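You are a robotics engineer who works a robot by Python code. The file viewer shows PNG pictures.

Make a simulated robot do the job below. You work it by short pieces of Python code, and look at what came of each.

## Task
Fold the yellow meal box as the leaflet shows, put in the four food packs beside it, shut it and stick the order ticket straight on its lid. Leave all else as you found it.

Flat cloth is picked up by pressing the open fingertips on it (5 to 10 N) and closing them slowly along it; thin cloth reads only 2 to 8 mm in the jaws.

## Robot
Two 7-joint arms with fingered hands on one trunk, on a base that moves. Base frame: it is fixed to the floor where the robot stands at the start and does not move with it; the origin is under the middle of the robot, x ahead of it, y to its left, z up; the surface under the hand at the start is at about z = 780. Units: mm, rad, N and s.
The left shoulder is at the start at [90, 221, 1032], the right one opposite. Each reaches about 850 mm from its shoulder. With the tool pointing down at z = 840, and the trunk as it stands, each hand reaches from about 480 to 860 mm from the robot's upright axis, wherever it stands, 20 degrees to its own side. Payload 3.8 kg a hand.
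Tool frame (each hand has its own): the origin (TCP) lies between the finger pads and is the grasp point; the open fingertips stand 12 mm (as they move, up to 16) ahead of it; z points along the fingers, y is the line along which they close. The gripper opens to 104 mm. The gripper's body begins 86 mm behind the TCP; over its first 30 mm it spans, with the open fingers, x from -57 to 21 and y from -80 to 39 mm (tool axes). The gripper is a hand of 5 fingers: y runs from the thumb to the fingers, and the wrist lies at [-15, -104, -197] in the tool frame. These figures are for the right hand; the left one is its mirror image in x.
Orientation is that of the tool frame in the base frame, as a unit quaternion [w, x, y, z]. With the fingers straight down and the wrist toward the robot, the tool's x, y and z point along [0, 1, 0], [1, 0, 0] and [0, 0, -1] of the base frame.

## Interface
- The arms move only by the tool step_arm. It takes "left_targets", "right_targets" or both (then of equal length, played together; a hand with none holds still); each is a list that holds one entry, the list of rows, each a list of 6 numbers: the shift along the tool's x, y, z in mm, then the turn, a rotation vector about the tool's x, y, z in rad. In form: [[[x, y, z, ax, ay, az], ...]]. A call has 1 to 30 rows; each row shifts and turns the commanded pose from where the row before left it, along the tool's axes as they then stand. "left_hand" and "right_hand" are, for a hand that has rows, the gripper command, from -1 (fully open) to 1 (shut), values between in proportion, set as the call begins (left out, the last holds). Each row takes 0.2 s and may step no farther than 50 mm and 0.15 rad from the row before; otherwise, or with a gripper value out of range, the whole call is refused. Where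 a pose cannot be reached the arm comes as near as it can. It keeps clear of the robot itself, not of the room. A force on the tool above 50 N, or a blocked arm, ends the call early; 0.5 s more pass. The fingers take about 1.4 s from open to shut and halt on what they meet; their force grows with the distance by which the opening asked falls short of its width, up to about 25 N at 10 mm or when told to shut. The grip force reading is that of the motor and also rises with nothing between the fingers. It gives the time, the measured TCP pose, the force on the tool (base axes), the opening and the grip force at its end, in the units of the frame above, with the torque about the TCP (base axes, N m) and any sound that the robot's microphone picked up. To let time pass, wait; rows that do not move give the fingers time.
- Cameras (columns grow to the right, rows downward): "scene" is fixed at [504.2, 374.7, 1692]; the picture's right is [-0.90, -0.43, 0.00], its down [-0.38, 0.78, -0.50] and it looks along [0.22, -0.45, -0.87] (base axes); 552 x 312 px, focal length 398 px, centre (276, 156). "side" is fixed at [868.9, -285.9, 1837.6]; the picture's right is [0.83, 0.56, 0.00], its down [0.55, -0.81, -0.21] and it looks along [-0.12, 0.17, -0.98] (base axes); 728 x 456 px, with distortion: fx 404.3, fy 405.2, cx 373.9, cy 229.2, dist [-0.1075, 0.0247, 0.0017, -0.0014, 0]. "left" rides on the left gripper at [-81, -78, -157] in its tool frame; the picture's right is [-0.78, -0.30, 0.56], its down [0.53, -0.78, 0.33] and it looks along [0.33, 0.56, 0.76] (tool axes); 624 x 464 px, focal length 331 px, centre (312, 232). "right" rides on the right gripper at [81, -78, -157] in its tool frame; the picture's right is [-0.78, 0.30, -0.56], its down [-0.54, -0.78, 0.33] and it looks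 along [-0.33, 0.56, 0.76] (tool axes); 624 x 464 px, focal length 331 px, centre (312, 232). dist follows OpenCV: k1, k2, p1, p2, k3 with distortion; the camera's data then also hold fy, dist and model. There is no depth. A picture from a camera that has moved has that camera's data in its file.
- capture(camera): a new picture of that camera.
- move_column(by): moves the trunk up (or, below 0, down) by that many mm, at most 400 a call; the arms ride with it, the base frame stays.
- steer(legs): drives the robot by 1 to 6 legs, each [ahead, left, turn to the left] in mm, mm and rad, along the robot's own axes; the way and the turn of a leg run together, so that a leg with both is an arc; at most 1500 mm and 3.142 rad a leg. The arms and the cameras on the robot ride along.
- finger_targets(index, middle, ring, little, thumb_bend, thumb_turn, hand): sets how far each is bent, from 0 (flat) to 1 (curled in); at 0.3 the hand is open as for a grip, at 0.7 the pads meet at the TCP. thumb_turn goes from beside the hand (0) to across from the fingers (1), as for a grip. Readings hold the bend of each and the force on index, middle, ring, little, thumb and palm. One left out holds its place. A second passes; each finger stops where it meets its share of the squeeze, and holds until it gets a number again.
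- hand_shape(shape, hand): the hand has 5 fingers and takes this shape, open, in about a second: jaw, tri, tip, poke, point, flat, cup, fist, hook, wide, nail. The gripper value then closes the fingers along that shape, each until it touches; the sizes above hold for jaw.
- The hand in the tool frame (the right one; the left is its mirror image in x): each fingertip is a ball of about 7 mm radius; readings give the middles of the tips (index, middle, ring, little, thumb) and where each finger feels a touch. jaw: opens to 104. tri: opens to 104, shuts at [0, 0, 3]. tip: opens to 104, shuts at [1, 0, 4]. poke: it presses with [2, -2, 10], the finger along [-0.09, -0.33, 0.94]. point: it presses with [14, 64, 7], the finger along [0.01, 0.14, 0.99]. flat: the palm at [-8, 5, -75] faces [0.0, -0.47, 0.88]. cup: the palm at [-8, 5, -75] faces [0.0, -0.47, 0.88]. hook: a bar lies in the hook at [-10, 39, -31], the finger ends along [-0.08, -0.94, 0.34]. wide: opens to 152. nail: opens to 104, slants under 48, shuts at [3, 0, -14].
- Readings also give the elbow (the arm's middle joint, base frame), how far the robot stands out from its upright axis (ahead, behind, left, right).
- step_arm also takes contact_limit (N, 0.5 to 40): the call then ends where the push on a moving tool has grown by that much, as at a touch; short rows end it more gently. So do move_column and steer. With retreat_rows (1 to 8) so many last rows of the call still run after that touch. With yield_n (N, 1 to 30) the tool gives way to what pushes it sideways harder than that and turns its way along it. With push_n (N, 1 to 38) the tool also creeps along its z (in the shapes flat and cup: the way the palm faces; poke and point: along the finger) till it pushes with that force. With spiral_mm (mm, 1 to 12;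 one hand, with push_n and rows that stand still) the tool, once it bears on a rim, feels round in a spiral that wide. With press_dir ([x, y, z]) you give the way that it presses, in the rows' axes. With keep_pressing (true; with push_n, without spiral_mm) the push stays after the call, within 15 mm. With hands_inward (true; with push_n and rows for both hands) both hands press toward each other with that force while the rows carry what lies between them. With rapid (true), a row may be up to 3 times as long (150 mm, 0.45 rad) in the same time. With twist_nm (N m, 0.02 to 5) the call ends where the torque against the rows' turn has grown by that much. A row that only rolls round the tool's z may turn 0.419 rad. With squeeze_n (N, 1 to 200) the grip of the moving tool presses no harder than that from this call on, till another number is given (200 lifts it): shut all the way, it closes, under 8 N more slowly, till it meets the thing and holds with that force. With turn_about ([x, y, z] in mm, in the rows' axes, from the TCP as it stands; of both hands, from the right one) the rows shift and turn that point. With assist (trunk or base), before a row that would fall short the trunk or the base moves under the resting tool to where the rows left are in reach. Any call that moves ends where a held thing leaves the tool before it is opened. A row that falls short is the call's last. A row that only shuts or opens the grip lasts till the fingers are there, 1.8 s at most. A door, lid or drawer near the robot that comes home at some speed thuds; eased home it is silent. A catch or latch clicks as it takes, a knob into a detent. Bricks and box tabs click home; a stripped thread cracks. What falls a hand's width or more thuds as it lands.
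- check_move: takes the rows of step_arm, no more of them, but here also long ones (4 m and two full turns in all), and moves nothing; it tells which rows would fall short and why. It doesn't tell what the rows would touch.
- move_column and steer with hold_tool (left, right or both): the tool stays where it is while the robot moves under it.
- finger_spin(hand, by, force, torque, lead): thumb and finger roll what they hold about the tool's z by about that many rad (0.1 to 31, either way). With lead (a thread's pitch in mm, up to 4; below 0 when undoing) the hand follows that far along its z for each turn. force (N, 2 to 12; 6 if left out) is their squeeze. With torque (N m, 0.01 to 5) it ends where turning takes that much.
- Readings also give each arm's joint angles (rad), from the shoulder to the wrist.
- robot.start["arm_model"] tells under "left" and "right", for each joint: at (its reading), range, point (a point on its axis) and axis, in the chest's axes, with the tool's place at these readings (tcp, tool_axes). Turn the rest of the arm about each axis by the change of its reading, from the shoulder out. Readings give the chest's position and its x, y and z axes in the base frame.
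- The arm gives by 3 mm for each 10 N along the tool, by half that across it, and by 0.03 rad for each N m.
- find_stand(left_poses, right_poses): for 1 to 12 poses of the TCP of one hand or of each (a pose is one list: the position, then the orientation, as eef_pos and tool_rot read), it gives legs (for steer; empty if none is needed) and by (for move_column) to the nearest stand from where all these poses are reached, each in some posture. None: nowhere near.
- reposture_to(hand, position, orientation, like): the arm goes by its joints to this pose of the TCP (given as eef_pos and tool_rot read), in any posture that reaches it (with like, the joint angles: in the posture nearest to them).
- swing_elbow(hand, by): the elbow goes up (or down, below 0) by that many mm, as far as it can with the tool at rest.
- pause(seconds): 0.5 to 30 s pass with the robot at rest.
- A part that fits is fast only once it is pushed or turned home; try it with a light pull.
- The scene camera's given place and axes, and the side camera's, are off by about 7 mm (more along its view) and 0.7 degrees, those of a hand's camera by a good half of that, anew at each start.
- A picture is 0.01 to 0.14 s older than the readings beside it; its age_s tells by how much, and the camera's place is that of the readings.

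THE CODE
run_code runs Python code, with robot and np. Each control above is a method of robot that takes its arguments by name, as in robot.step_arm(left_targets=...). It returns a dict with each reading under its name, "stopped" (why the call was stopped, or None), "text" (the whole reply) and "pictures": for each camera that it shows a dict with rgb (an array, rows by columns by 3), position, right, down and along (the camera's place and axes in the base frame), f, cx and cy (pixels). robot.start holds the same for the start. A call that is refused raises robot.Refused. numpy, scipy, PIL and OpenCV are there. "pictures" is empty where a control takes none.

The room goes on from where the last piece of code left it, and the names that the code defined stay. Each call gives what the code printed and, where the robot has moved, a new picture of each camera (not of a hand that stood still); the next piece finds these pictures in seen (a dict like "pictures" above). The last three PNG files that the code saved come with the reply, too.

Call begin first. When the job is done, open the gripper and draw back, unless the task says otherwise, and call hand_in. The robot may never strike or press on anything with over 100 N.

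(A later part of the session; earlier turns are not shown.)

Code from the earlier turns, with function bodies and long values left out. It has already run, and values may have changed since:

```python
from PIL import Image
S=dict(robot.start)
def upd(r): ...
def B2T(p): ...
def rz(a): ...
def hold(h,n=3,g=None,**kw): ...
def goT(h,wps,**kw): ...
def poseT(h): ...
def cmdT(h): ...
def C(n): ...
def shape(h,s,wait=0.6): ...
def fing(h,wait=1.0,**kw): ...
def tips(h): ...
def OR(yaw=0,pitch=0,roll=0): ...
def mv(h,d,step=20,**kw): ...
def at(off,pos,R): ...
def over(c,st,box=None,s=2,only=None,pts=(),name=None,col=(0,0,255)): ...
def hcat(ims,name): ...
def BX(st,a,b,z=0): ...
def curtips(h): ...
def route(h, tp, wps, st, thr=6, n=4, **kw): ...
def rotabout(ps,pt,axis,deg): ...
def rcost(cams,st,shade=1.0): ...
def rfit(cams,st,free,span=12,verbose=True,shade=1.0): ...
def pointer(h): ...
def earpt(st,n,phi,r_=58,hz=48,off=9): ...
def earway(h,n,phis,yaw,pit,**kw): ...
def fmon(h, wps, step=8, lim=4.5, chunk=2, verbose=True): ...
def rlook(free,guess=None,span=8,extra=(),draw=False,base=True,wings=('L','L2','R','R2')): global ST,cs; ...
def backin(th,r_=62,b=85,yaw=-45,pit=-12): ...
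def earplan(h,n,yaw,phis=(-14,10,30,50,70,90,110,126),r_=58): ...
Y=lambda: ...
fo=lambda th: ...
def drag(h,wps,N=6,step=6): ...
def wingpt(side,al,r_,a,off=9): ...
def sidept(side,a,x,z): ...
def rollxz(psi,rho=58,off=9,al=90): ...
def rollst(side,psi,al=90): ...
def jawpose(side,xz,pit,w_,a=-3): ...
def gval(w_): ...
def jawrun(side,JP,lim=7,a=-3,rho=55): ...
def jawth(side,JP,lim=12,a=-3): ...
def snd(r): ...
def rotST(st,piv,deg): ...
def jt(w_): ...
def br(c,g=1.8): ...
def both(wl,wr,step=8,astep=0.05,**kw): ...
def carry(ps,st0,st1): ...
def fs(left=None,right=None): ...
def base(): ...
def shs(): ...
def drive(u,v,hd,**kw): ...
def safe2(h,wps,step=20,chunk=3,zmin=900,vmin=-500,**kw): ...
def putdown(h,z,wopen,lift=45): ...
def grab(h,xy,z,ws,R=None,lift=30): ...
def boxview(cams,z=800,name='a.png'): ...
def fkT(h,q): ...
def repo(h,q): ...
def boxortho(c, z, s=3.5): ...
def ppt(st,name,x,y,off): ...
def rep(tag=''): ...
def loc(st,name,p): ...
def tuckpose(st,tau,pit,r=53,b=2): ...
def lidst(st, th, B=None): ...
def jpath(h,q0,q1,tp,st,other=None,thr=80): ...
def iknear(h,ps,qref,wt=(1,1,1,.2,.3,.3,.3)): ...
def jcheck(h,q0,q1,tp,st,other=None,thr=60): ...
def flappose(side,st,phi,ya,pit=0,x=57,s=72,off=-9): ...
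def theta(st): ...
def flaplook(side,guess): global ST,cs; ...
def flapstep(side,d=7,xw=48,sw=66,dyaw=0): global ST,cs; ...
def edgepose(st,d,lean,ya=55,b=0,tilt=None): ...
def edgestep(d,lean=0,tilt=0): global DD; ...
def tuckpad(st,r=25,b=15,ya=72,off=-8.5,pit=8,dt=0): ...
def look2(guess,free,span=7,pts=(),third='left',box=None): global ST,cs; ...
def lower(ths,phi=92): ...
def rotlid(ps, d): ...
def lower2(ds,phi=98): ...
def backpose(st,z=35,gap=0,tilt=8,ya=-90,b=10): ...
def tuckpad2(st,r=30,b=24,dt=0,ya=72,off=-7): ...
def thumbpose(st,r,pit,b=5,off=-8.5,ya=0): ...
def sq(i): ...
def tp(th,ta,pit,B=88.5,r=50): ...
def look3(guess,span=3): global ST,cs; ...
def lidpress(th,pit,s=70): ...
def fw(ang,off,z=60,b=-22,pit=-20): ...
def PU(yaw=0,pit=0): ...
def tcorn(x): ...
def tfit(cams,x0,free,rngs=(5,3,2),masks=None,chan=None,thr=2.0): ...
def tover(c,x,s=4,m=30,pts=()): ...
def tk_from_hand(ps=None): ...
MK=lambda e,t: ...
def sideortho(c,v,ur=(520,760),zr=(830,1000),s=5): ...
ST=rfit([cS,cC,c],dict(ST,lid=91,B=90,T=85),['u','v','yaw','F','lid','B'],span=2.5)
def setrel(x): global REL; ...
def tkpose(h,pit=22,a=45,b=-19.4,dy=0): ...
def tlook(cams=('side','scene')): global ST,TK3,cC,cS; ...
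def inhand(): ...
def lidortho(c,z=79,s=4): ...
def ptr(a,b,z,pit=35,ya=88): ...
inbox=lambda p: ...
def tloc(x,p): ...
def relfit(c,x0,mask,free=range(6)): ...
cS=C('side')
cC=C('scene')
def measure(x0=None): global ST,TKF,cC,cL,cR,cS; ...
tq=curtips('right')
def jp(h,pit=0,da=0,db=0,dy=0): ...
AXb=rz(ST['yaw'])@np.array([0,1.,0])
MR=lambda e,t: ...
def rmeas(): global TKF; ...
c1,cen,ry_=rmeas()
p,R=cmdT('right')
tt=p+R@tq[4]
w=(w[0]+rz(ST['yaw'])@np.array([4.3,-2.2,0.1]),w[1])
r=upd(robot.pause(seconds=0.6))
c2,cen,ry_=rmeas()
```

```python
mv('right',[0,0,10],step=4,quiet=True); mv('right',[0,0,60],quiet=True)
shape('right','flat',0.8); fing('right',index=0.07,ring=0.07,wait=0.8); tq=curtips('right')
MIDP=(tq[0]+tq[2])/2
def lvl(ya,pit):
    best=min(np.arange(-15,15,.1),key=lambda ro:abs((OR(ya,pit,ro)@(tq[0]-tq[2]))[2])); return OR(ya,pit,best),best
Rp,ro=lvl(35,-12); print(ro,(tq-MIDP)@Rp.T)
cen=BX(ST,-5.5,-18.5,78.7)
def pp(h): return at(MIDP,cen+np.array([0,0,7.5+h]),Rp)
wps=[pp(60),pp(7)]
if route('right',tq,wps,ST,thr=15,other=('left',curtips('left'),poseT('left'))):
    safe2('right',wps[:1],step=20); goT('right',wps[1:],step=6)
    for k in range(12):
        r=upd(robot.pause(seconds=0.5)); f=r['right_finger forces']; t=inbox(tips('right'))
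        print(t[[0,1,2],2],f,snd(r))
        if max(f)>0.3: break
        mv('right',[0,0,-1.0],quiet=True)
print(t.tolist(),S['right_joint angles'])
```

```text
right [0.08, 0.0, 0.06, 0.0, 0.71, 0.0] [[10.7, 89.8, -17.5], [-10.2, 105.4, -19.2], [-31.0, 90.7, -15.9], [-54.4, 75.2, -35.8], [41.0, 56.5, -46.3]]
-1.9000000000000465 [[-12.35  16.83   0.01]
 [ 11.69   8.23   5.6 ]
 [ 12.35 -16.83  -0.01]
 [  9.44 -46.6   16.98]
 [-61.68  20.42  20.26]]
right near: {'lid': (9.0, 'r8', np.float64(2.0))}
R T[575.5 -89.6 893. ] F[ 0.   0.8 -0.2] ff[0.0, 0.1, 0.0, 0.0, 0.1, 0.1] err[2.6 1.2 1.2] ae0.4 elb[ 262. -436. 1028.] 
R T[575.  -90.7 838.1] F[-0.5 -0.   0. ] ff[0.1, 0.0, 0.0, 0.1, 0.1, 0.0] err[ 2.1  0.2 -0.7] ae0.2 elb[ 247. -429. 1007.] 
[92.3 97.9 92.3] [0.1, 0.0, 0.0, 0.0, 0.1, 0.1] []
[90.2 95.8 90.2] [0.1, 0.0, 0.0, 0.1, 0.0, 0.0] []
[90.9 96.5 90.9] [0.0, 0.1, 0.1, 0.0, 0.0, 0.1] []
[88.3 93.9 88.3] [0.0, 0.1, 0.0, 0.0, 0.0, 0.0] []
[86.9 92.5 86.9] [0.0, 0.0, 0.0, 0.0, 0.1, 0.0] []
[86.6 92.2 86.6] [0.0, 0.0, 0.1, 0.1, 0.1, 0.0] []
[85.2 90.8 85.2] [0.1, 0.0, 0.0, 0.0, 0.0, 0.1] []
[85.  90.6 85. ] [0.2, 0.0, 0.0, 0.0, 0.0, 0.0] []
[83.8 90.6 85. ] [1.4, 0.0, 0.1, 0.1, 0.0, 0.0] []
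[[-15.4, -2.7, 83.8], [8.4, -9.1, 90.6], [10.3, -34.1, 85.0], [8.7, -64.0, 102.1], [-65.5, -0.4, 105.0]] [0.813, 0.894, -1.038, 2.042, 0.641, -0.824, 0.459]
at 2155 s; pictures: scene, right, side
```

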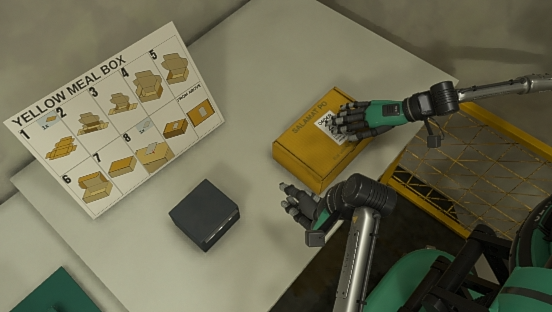

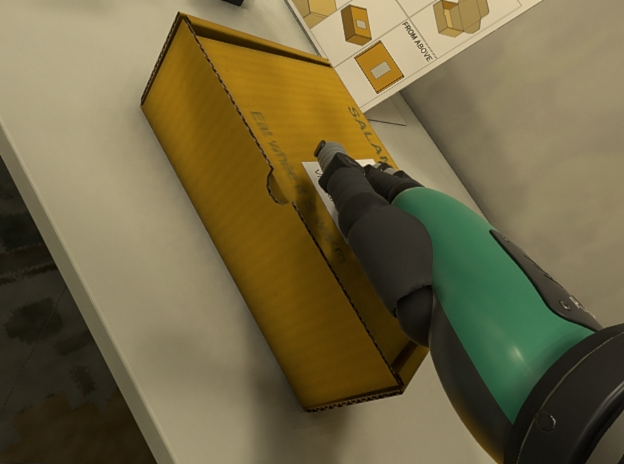

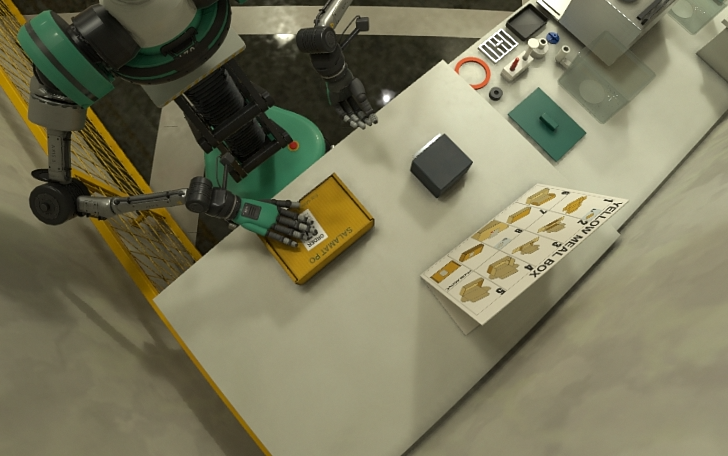

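```python
for k in range(5):
    p,R=cmdT('right'); ti=p+R@tq[0]; dvec=R@(tq[2]-tq[0]); ax=np.cross([0,0,1.],dvec)
    goT('right',[rotabout((p,R),ti,ax,1.2)],quiet=True); r=upd(robot.pause(seconds=0.5)); f=r['right_finger forces']; print(inbox(tips('right'))[[0,1,2],2],f)
    if f[2]>0.35 or max(f)>2.2: break
def fmeas():
    global TKF,ST,cS,cC
    cS=C('side'); cC=C('scene'); ST=rfit([cS,cC],ST,['u','v','yaw'],span=2.5)
    TKF=tfit([cS,cC],TKF,[0,1,3],rngs=(3,2,1.5),masks=[lambda e,t:(e==0 and t<.8) or (e==3 and t>.4)]*2); print('   centre',inbox(TKF[:3]),'rel yaw',round(TKF[3]-ST['yaw'],1))
TKF=np.r_[BX(ST,-5.3,-18.3,78.7),ST['yaw']-3.6,-0.8,0,90.9,60.5]
fmeas(); im0=lidortho(cS,s=3); t0=inbox(tips('right'))[[0,2]]
p,R=cmdT('right'); w=rotabout((p,R),TKF[:3],(0,0,1),3.4); w=(w[0]+rz(ST['yaw'])@np.array([5.3,-1.0,0]),w[1])
r=goT('right',[w],step=1.2,quiet=True); print(r['right_finger forces'],B2T(r['right_contact_force']).round(1)); r=upd(robot.pause(seconds=0.6)); print(t0.tolist(),inbox(tips('right'))[[0,2]].tolist(),r['right_finger forces'],B2T(r['right_mean force']).round(1),snd(r))
fmeas(); hcat([im0,lidortho(cS,s=3)],'a.png')
```

```text
[88.  89.6 84.2] [0.1, 0.1, 0.7, 0.1, 0.0, 0.0]
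{'u': 654.1, 'v': -31.8, 'yaw': -2.5}
ticket [648.2 -49.6 859.7  -6.2  -0.8   0.   90.9  60.5] n 118 med 0.07
   centre [ -5.1 -18.1  78.7] rel yaw -3.6
[0.1, 0.1, 0.1, 0.1, 0.0, 0.1] [ 0.4 -0.1 -0.4]
[[-12.8, -1.0, 88.0], [12.5, -36.8, 84.2]] [[-10.9, -4.4, 84.1], [15.0, -35.7, 84.6]] [0.4, 0.1, 0.5, 0.0, 0.0, 0.0] [-0.1 -0.   0.8] []
{'u': 654.1, 'v': -31.8, 'yaw': -2.5}
ticket [648.3 -49.7 859.7  -6.2  -0.8   0.   90.9  60.5] n 118 med 0.07
   centre [ -5.1 -18.1  78.7] rel yaw -3.7
at 2159 s; pictures: scene, right, side, a.png
```

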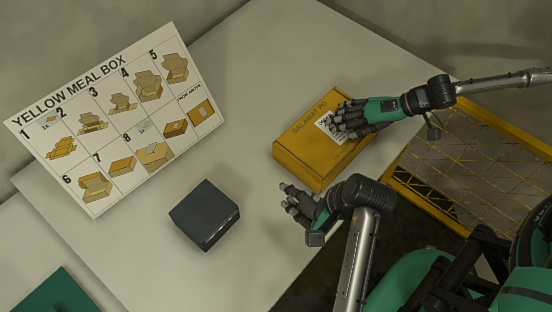

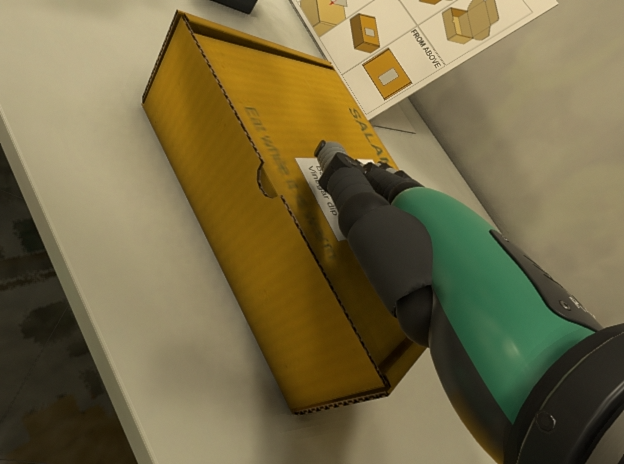

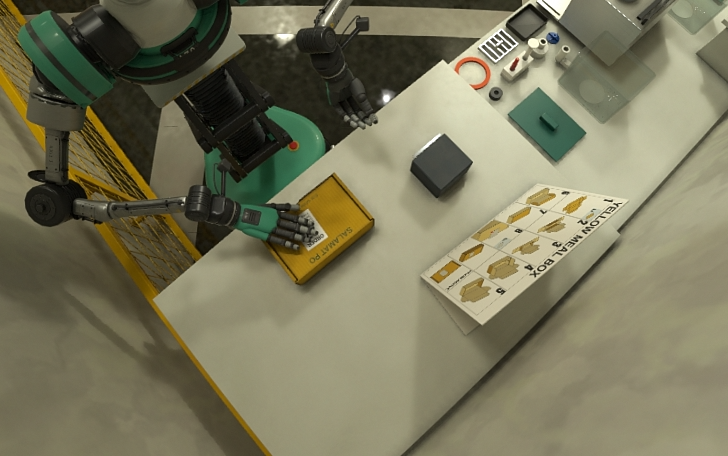

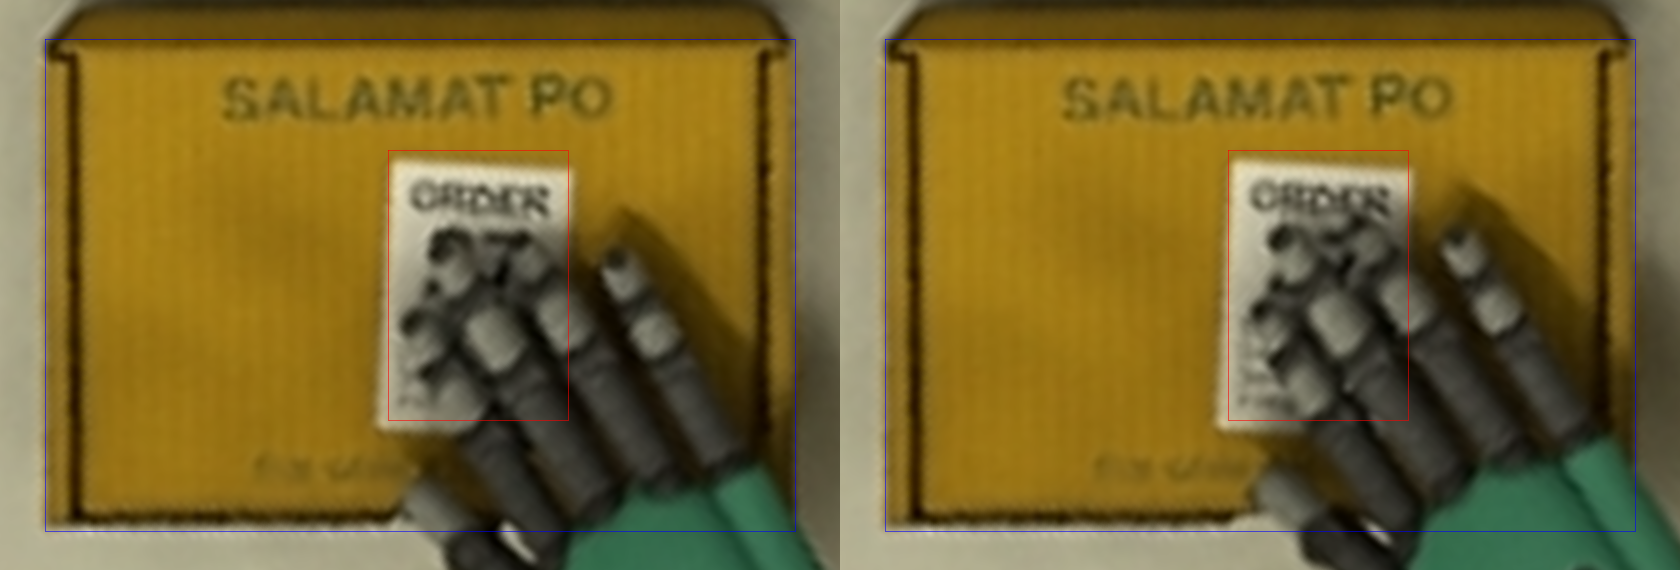

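```python
for k in range(5):
    mv('right',[0,0,-1.0],quiet=True); r=upd(robot.pause(seconds=0.5)); f=r['right_finger forces']; print(f,B2T(r['right_mean force']).round(1))
    if sum(f)>1.7: break
for k in range(3):
    p,R=cmdT('right'); w=rotabout((p,R),TKF[:3],(0,0,1),1.2); w=(w[0]+rz(ST['yaw'])@np.array([2.2,-0.3,0]),w[1])
    goT('right',[w],step=1.2,quiet=True); r=upd(robot.pause(seconds=0.6)); print(inbox(tips('right'))[[0,2]].tolist(),r['right_finger forces'],B2T(r['right_mean force']).round(1),snd(r))
    fmeas()
    if abs(TKF[3]-ST['yaw'])<0.8: break
lidortho(cS,s=3).save('a.png')
```

```text
[3.4, 0.0, 0.2, 0.0, 0.0, 0.0] [ 0.4 -0.2  3. ]
[[-6.8, -1.6, 87.7], [19.1, -33.6, 84.2]] [0.1, 0.1, 1.1, 0.1, 0.0, 0.0] [-0.8  0.3  1.3] []
{'u': 654.1, 'v': -31.8, 'yaw': -2.5}
ticket [648.2 -49.7 859.7  -6.3  -0.8   0.   90.9  60.5] n 118 med 0.07
   centre [ -5.1 -18.1  78.7] rel yaw -3.7
[[-7.0, -2.2, 87.8], [19.4, -34.3, 82.9]] [0.0, 0.0, 3.0, 0.0, 0.0, 0.1] [1.4 0.3 2.6] []
{'u': 654.1, 'v': -31.8, 'yaw': -2.5}
ticket [648.3 -49.7 859.7  -6.3  -0.8   0.   90.9  60.5] n 118 med 0.07
   centre [ -5.1 -18.2  78.7] rel yaw -3.8
[[-3.7, -6.6, 84.7], [23.2, -35.4, 83.2]] [0.1, 0.0, 1.8, 0.0, 0.0, 0.1] [-0.5  0.6  2.1] []
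{'u': 654.1, 'v': -31.8, 'yaw': -2.5}
ticket [648.4 -49.7 859.7  -6.   -0.8   0.   90.9  60.5] n 117 med 0.09
   centre [ -4.9 -18.1  78.7] rel yaw -3.5
at 2166 s; pictures: scene, right, side, a.png
```

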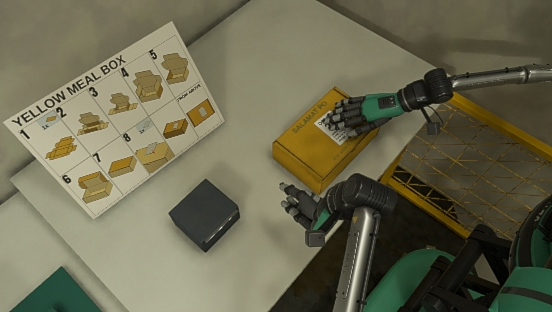

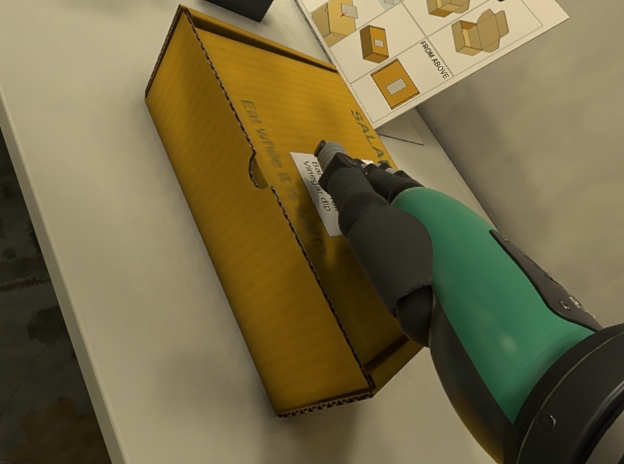

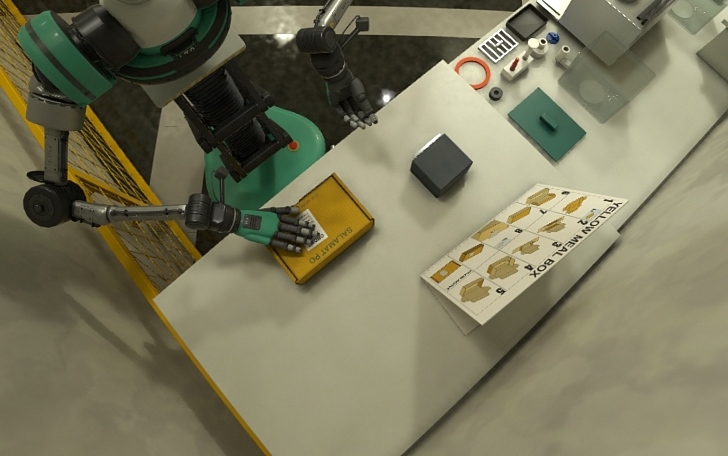

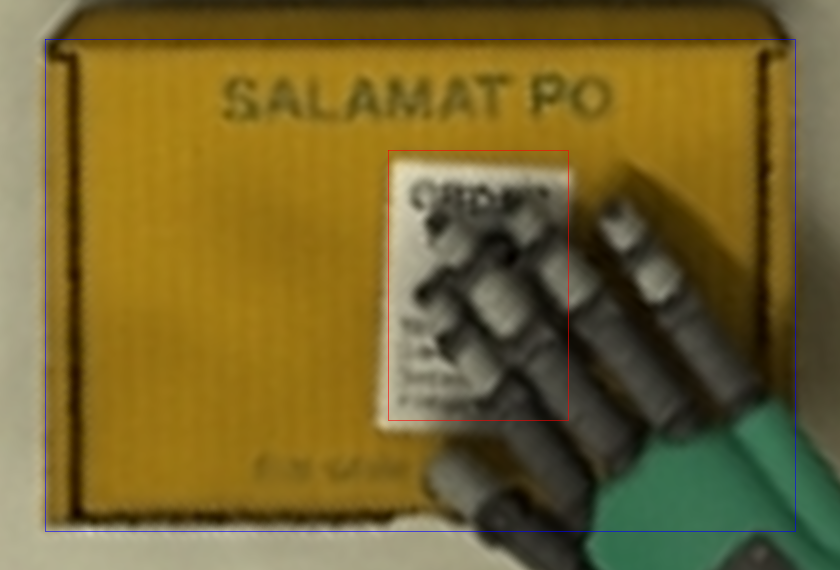

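```python
mv('right',[0,0,14],step=4,quiet=True)
fing('right',index=0.0,ring=0.0,wait=0.8); tq=curtips('right'); Rp=OR(30,-10)
def mp(a,b,h): return at(tq[1],np.array(TKF[:3])+rz(TKF[3])@np.array([a,b,7.5+h]),Rp)
for a,b in ((0,0),(33,0),(-30,0),(0,0)):
    wps=[mp(a,b,12),mp(a,b,4)]
    if not route('right',tq,wps,ST,thr=3,skip=('lid',)): break
    goT('right',wps,step=8,quiet=True)
    for k in range(10):
        mv('right',[0,0,-2.0],quiet=True); r=upd(robot.pause(seconds=0.5)); F=B2T(r['right_mean force'])
        if F[2]>7.5: break
    r=upd(robot.pause(seconds=2.0)); print((a,b),B2T(r['right_mean force']).round(1),r['right_finger forces'],inbox(tips('right'))[[0,1,2]].tolist(),snd(r))
    goT('right',[mp(a,b,12)],step=4,quiet=True)
mv('right',[0,0,50],quiet=True); upd(robot.pause(seconds=0.6)); fmeas()
```

```text
right [0.0, 0.0, 0.0, 0.0, 0.71, 0.0] [[12.4, 97.5, -25.3], [-10.2, 105.4, -19.2], [-33.0, 97.1, -22.6], [-54.4, 75.2, -35.8], [41.0, 56.5, -46.3]]
(0, 0) [-1.5 -0.8  6.1] [0.0, 5.0, 0.2, 0.0, 0.0, 0.0] [[-20.8, -2.4, 86.9], [0.1, -17.1, 84.2], [4.3, -40.9, 84.7]] []
(33, 0) [-1.9 -0.8  8.9] [5.8, 3.2, 0.8, 0.1, 0.1, 0.0] [[9.8, -4.1, 83.6], [33.8, -17.0, 83.4], [36.5, -40.8, 84.6]] []
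(-30, 0) [-1.1 -0.5  8. ] [0.5, 4.7, 1.4, 0.0, 0.0, 0.0] [[-52.7, -1.3, 81.3], [-29.8, -13.3, 80.7], [-27.4, -37.4, 81.3]] []
(0, 0) [-0.9 -0.6  9.5] [4.5, 2.5, 2.6, 0.1, 0.0, 0.0] [[-22.2, -3.2, 82.1], [0.9, -15.7, 83.2], [3.9, -39.4, 81.9]] []
{'u': 654.1, 'v': -31.8, 'yaw': -2.5}
ticket [648.3 -49.6 859.7  -6.2  -0.8   0.   90.9  60.5] n 114 med 0.07
   centre [ -5.  -18.   78.7] rel yaw -3.6
at 2232 s; pictures: scene, right, side
```

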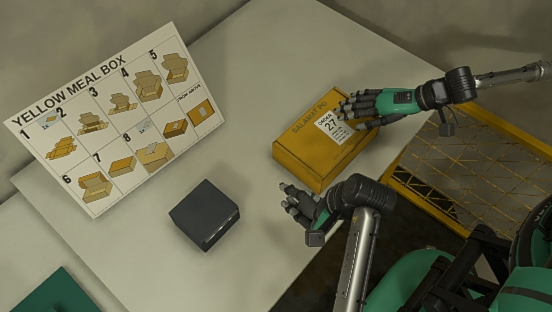

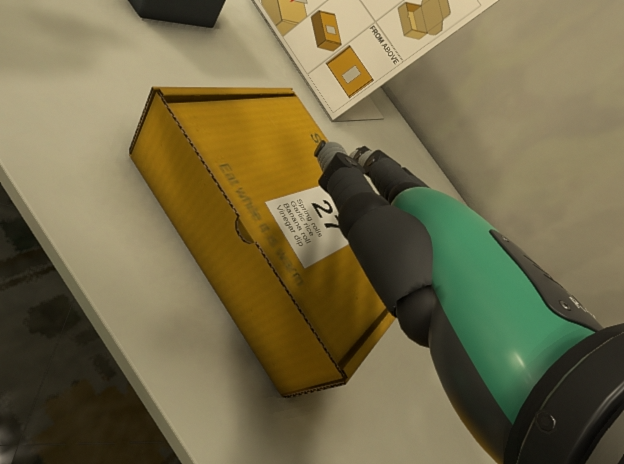

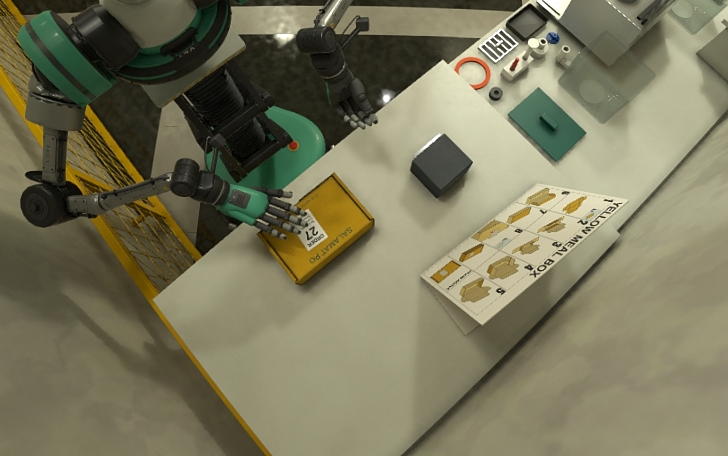

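```python
p,R=cmdT('right'); w=(p+np.array([30,-90,70]),R)
if route('right',tq,[w],ST,thr=25): safe2('right',[w],step=20)
shape('right','jaw',0.5); hold('right',5,g=-1.0,quiet=True)
hold('left',6,g=-1.0,squeeze_n=200,quiet=True)
cR=C('right')
b=base(); drive(b[0]-130,b[1],b[2])
r=upd(robot.pause(seconds=10)); print(snd(r),S['left_width'],S['right_width']); rep()
cS=C('side'); cC=C('scene')
ST=rfit([cS,cC],ST,['u','v','yaw','F','B','lid'],span=2.5); print('lid angle',round(theta(ST),1))
TKF=tfit([cS,cC],TKF,[0,1,2,3,4,5],rngs=(3,2)); print('centre',inbox(TKF[:3]),'rel yaw',round(TKF[3]-ST['yaw'],1))
s0=robot.start['pictures']
hcat([Image.fromarray(s0['side']['rgb'].astype(np.uint8)).resize((946,593)),Image.fromarray(cS['rgb'].astype(np.uint8)).resize((946,593))],'a.png')
hcat([lidortho(cS,s=3),over(cC,None,(255,70,400,210),4.1),over(cR,None,None,1.23)],'b.png')
d=np.abs(s0['side']['rgb'].astype(float)-cS['rgb'].astype(float)).mean(-1); Image.fromarray(np.clip(d*4,0,255).astype(np.uint8)).resize((1092,684)).save('c.png')
```

```text
R T[ 589.4 -181.4  959.1] F[-0.7  0.4 -0.1] ff[0.1, 0.0, 0.1, 0.0, 0.0, 0.1] err[ 3.1 -0.3 -2.9] ae0.4 elb[ 233. -472. 1075.] 
stopped None None [] [-44.5  14.3  -3.1] [array([  13.,  230., 1153.]), array([ -11., -211., 1153.])]
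L T[447.  229.2 976. ] F[-0.5 -0.   0.5] ff[0.0, 0.0, 0.0, 0.0, 0.0, 0.0] err[0. 0. 0.] ae0.0 elb[ 153.  484. 1107.] 
R T[ 458.9 -181.9  959.7] F[-0.5 -0.6 -0.2] ff[0.0, 0.0, 0.1, 0.0, 0.0, 0.0] err[0. 0. 0.] ae0.0 elb[ 104. -473. 1075.] 
[] 96.6 103.9
 L [0.1, 0.0, 0.1, 0.1, 0.1, 0.0] [ 0.6 -0.8  0.3] R [0.1, 0.0, 0.0, 0.1, 0.0, 0.0] [0.6 1.  0. ] elb [ 103. -473. 1075.]
{'u': 654.1, 'v': -31.8, 'yaw': -2.5, 'F': 91.0, 'B': 90.8, 'lid': 90.6}
lid angle -1.4
ticket [648.5 -49.7 859.3  -6.   -1.9  -0.3  90.9  60.5] n 184 med 0.05
centre [ -4.9 -18.1  78.3] rel yaw -3.4
at 2257 s; pictures: scene, right, left, side, a.png, c.png
```

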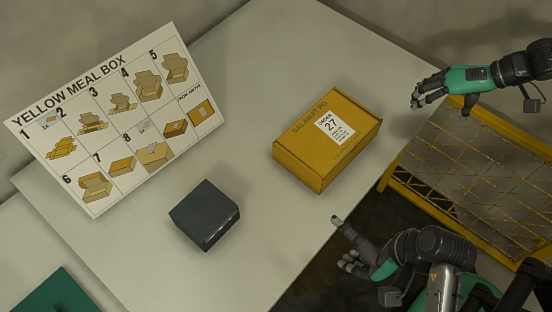

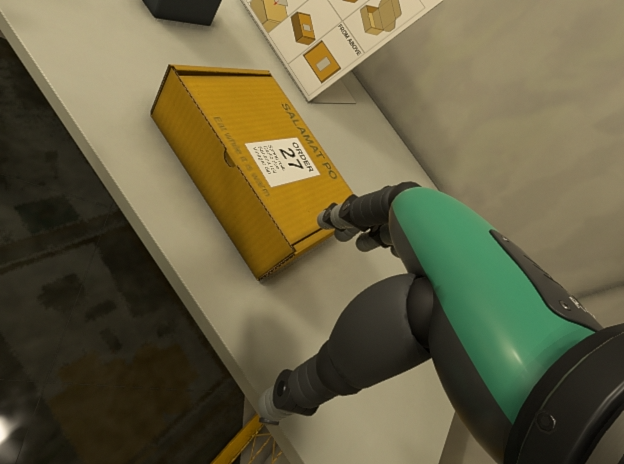

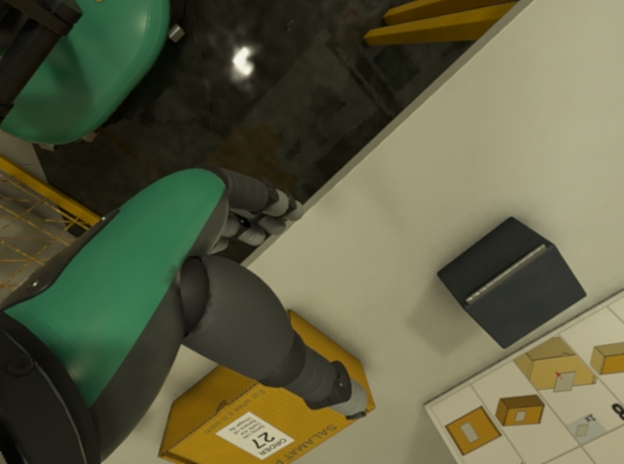

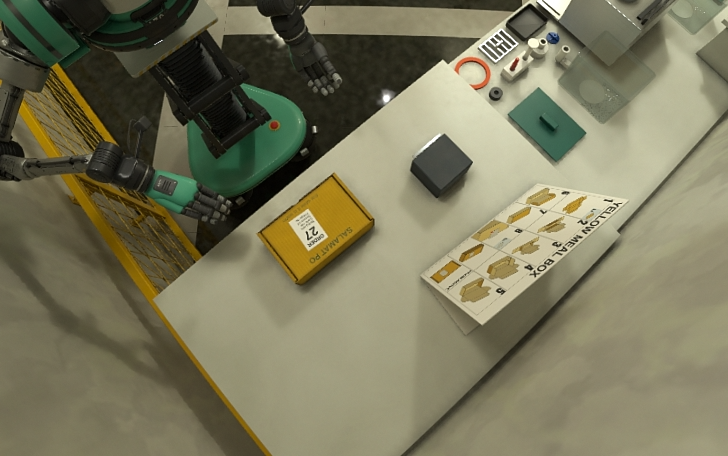

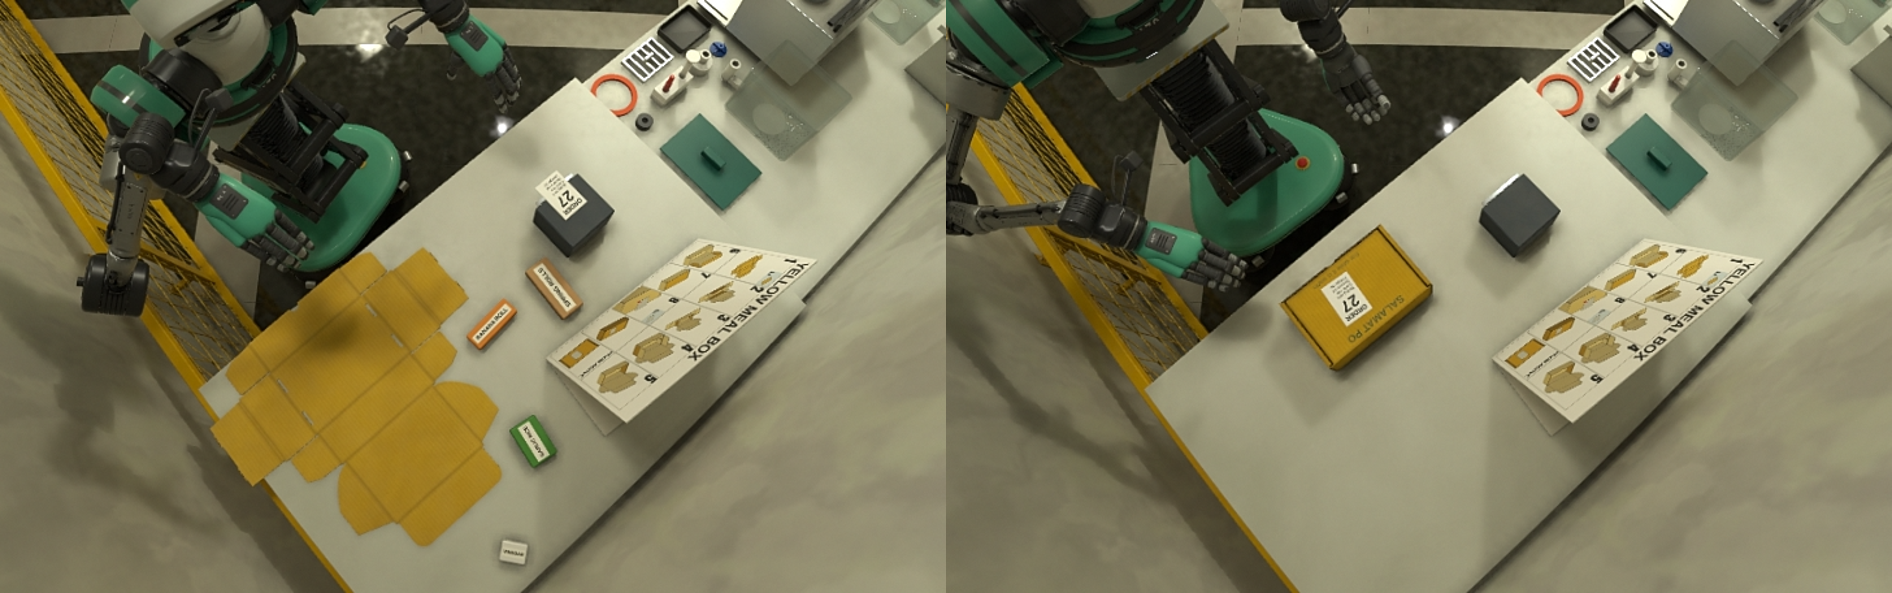

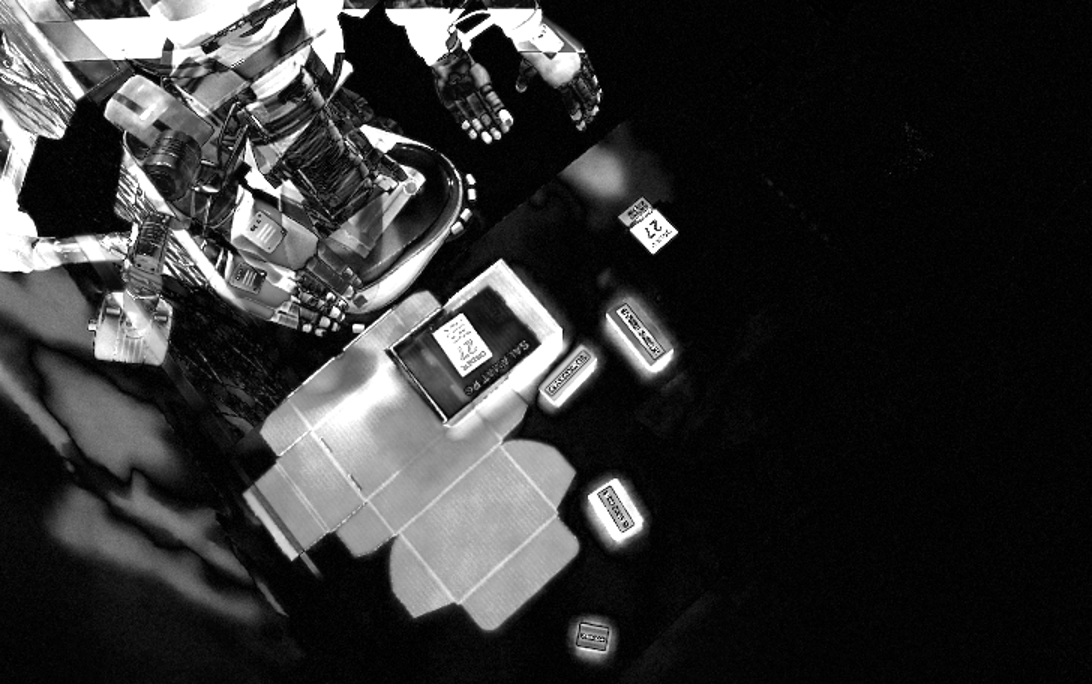

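Request:
hand_in()

```text
Handed in.
```

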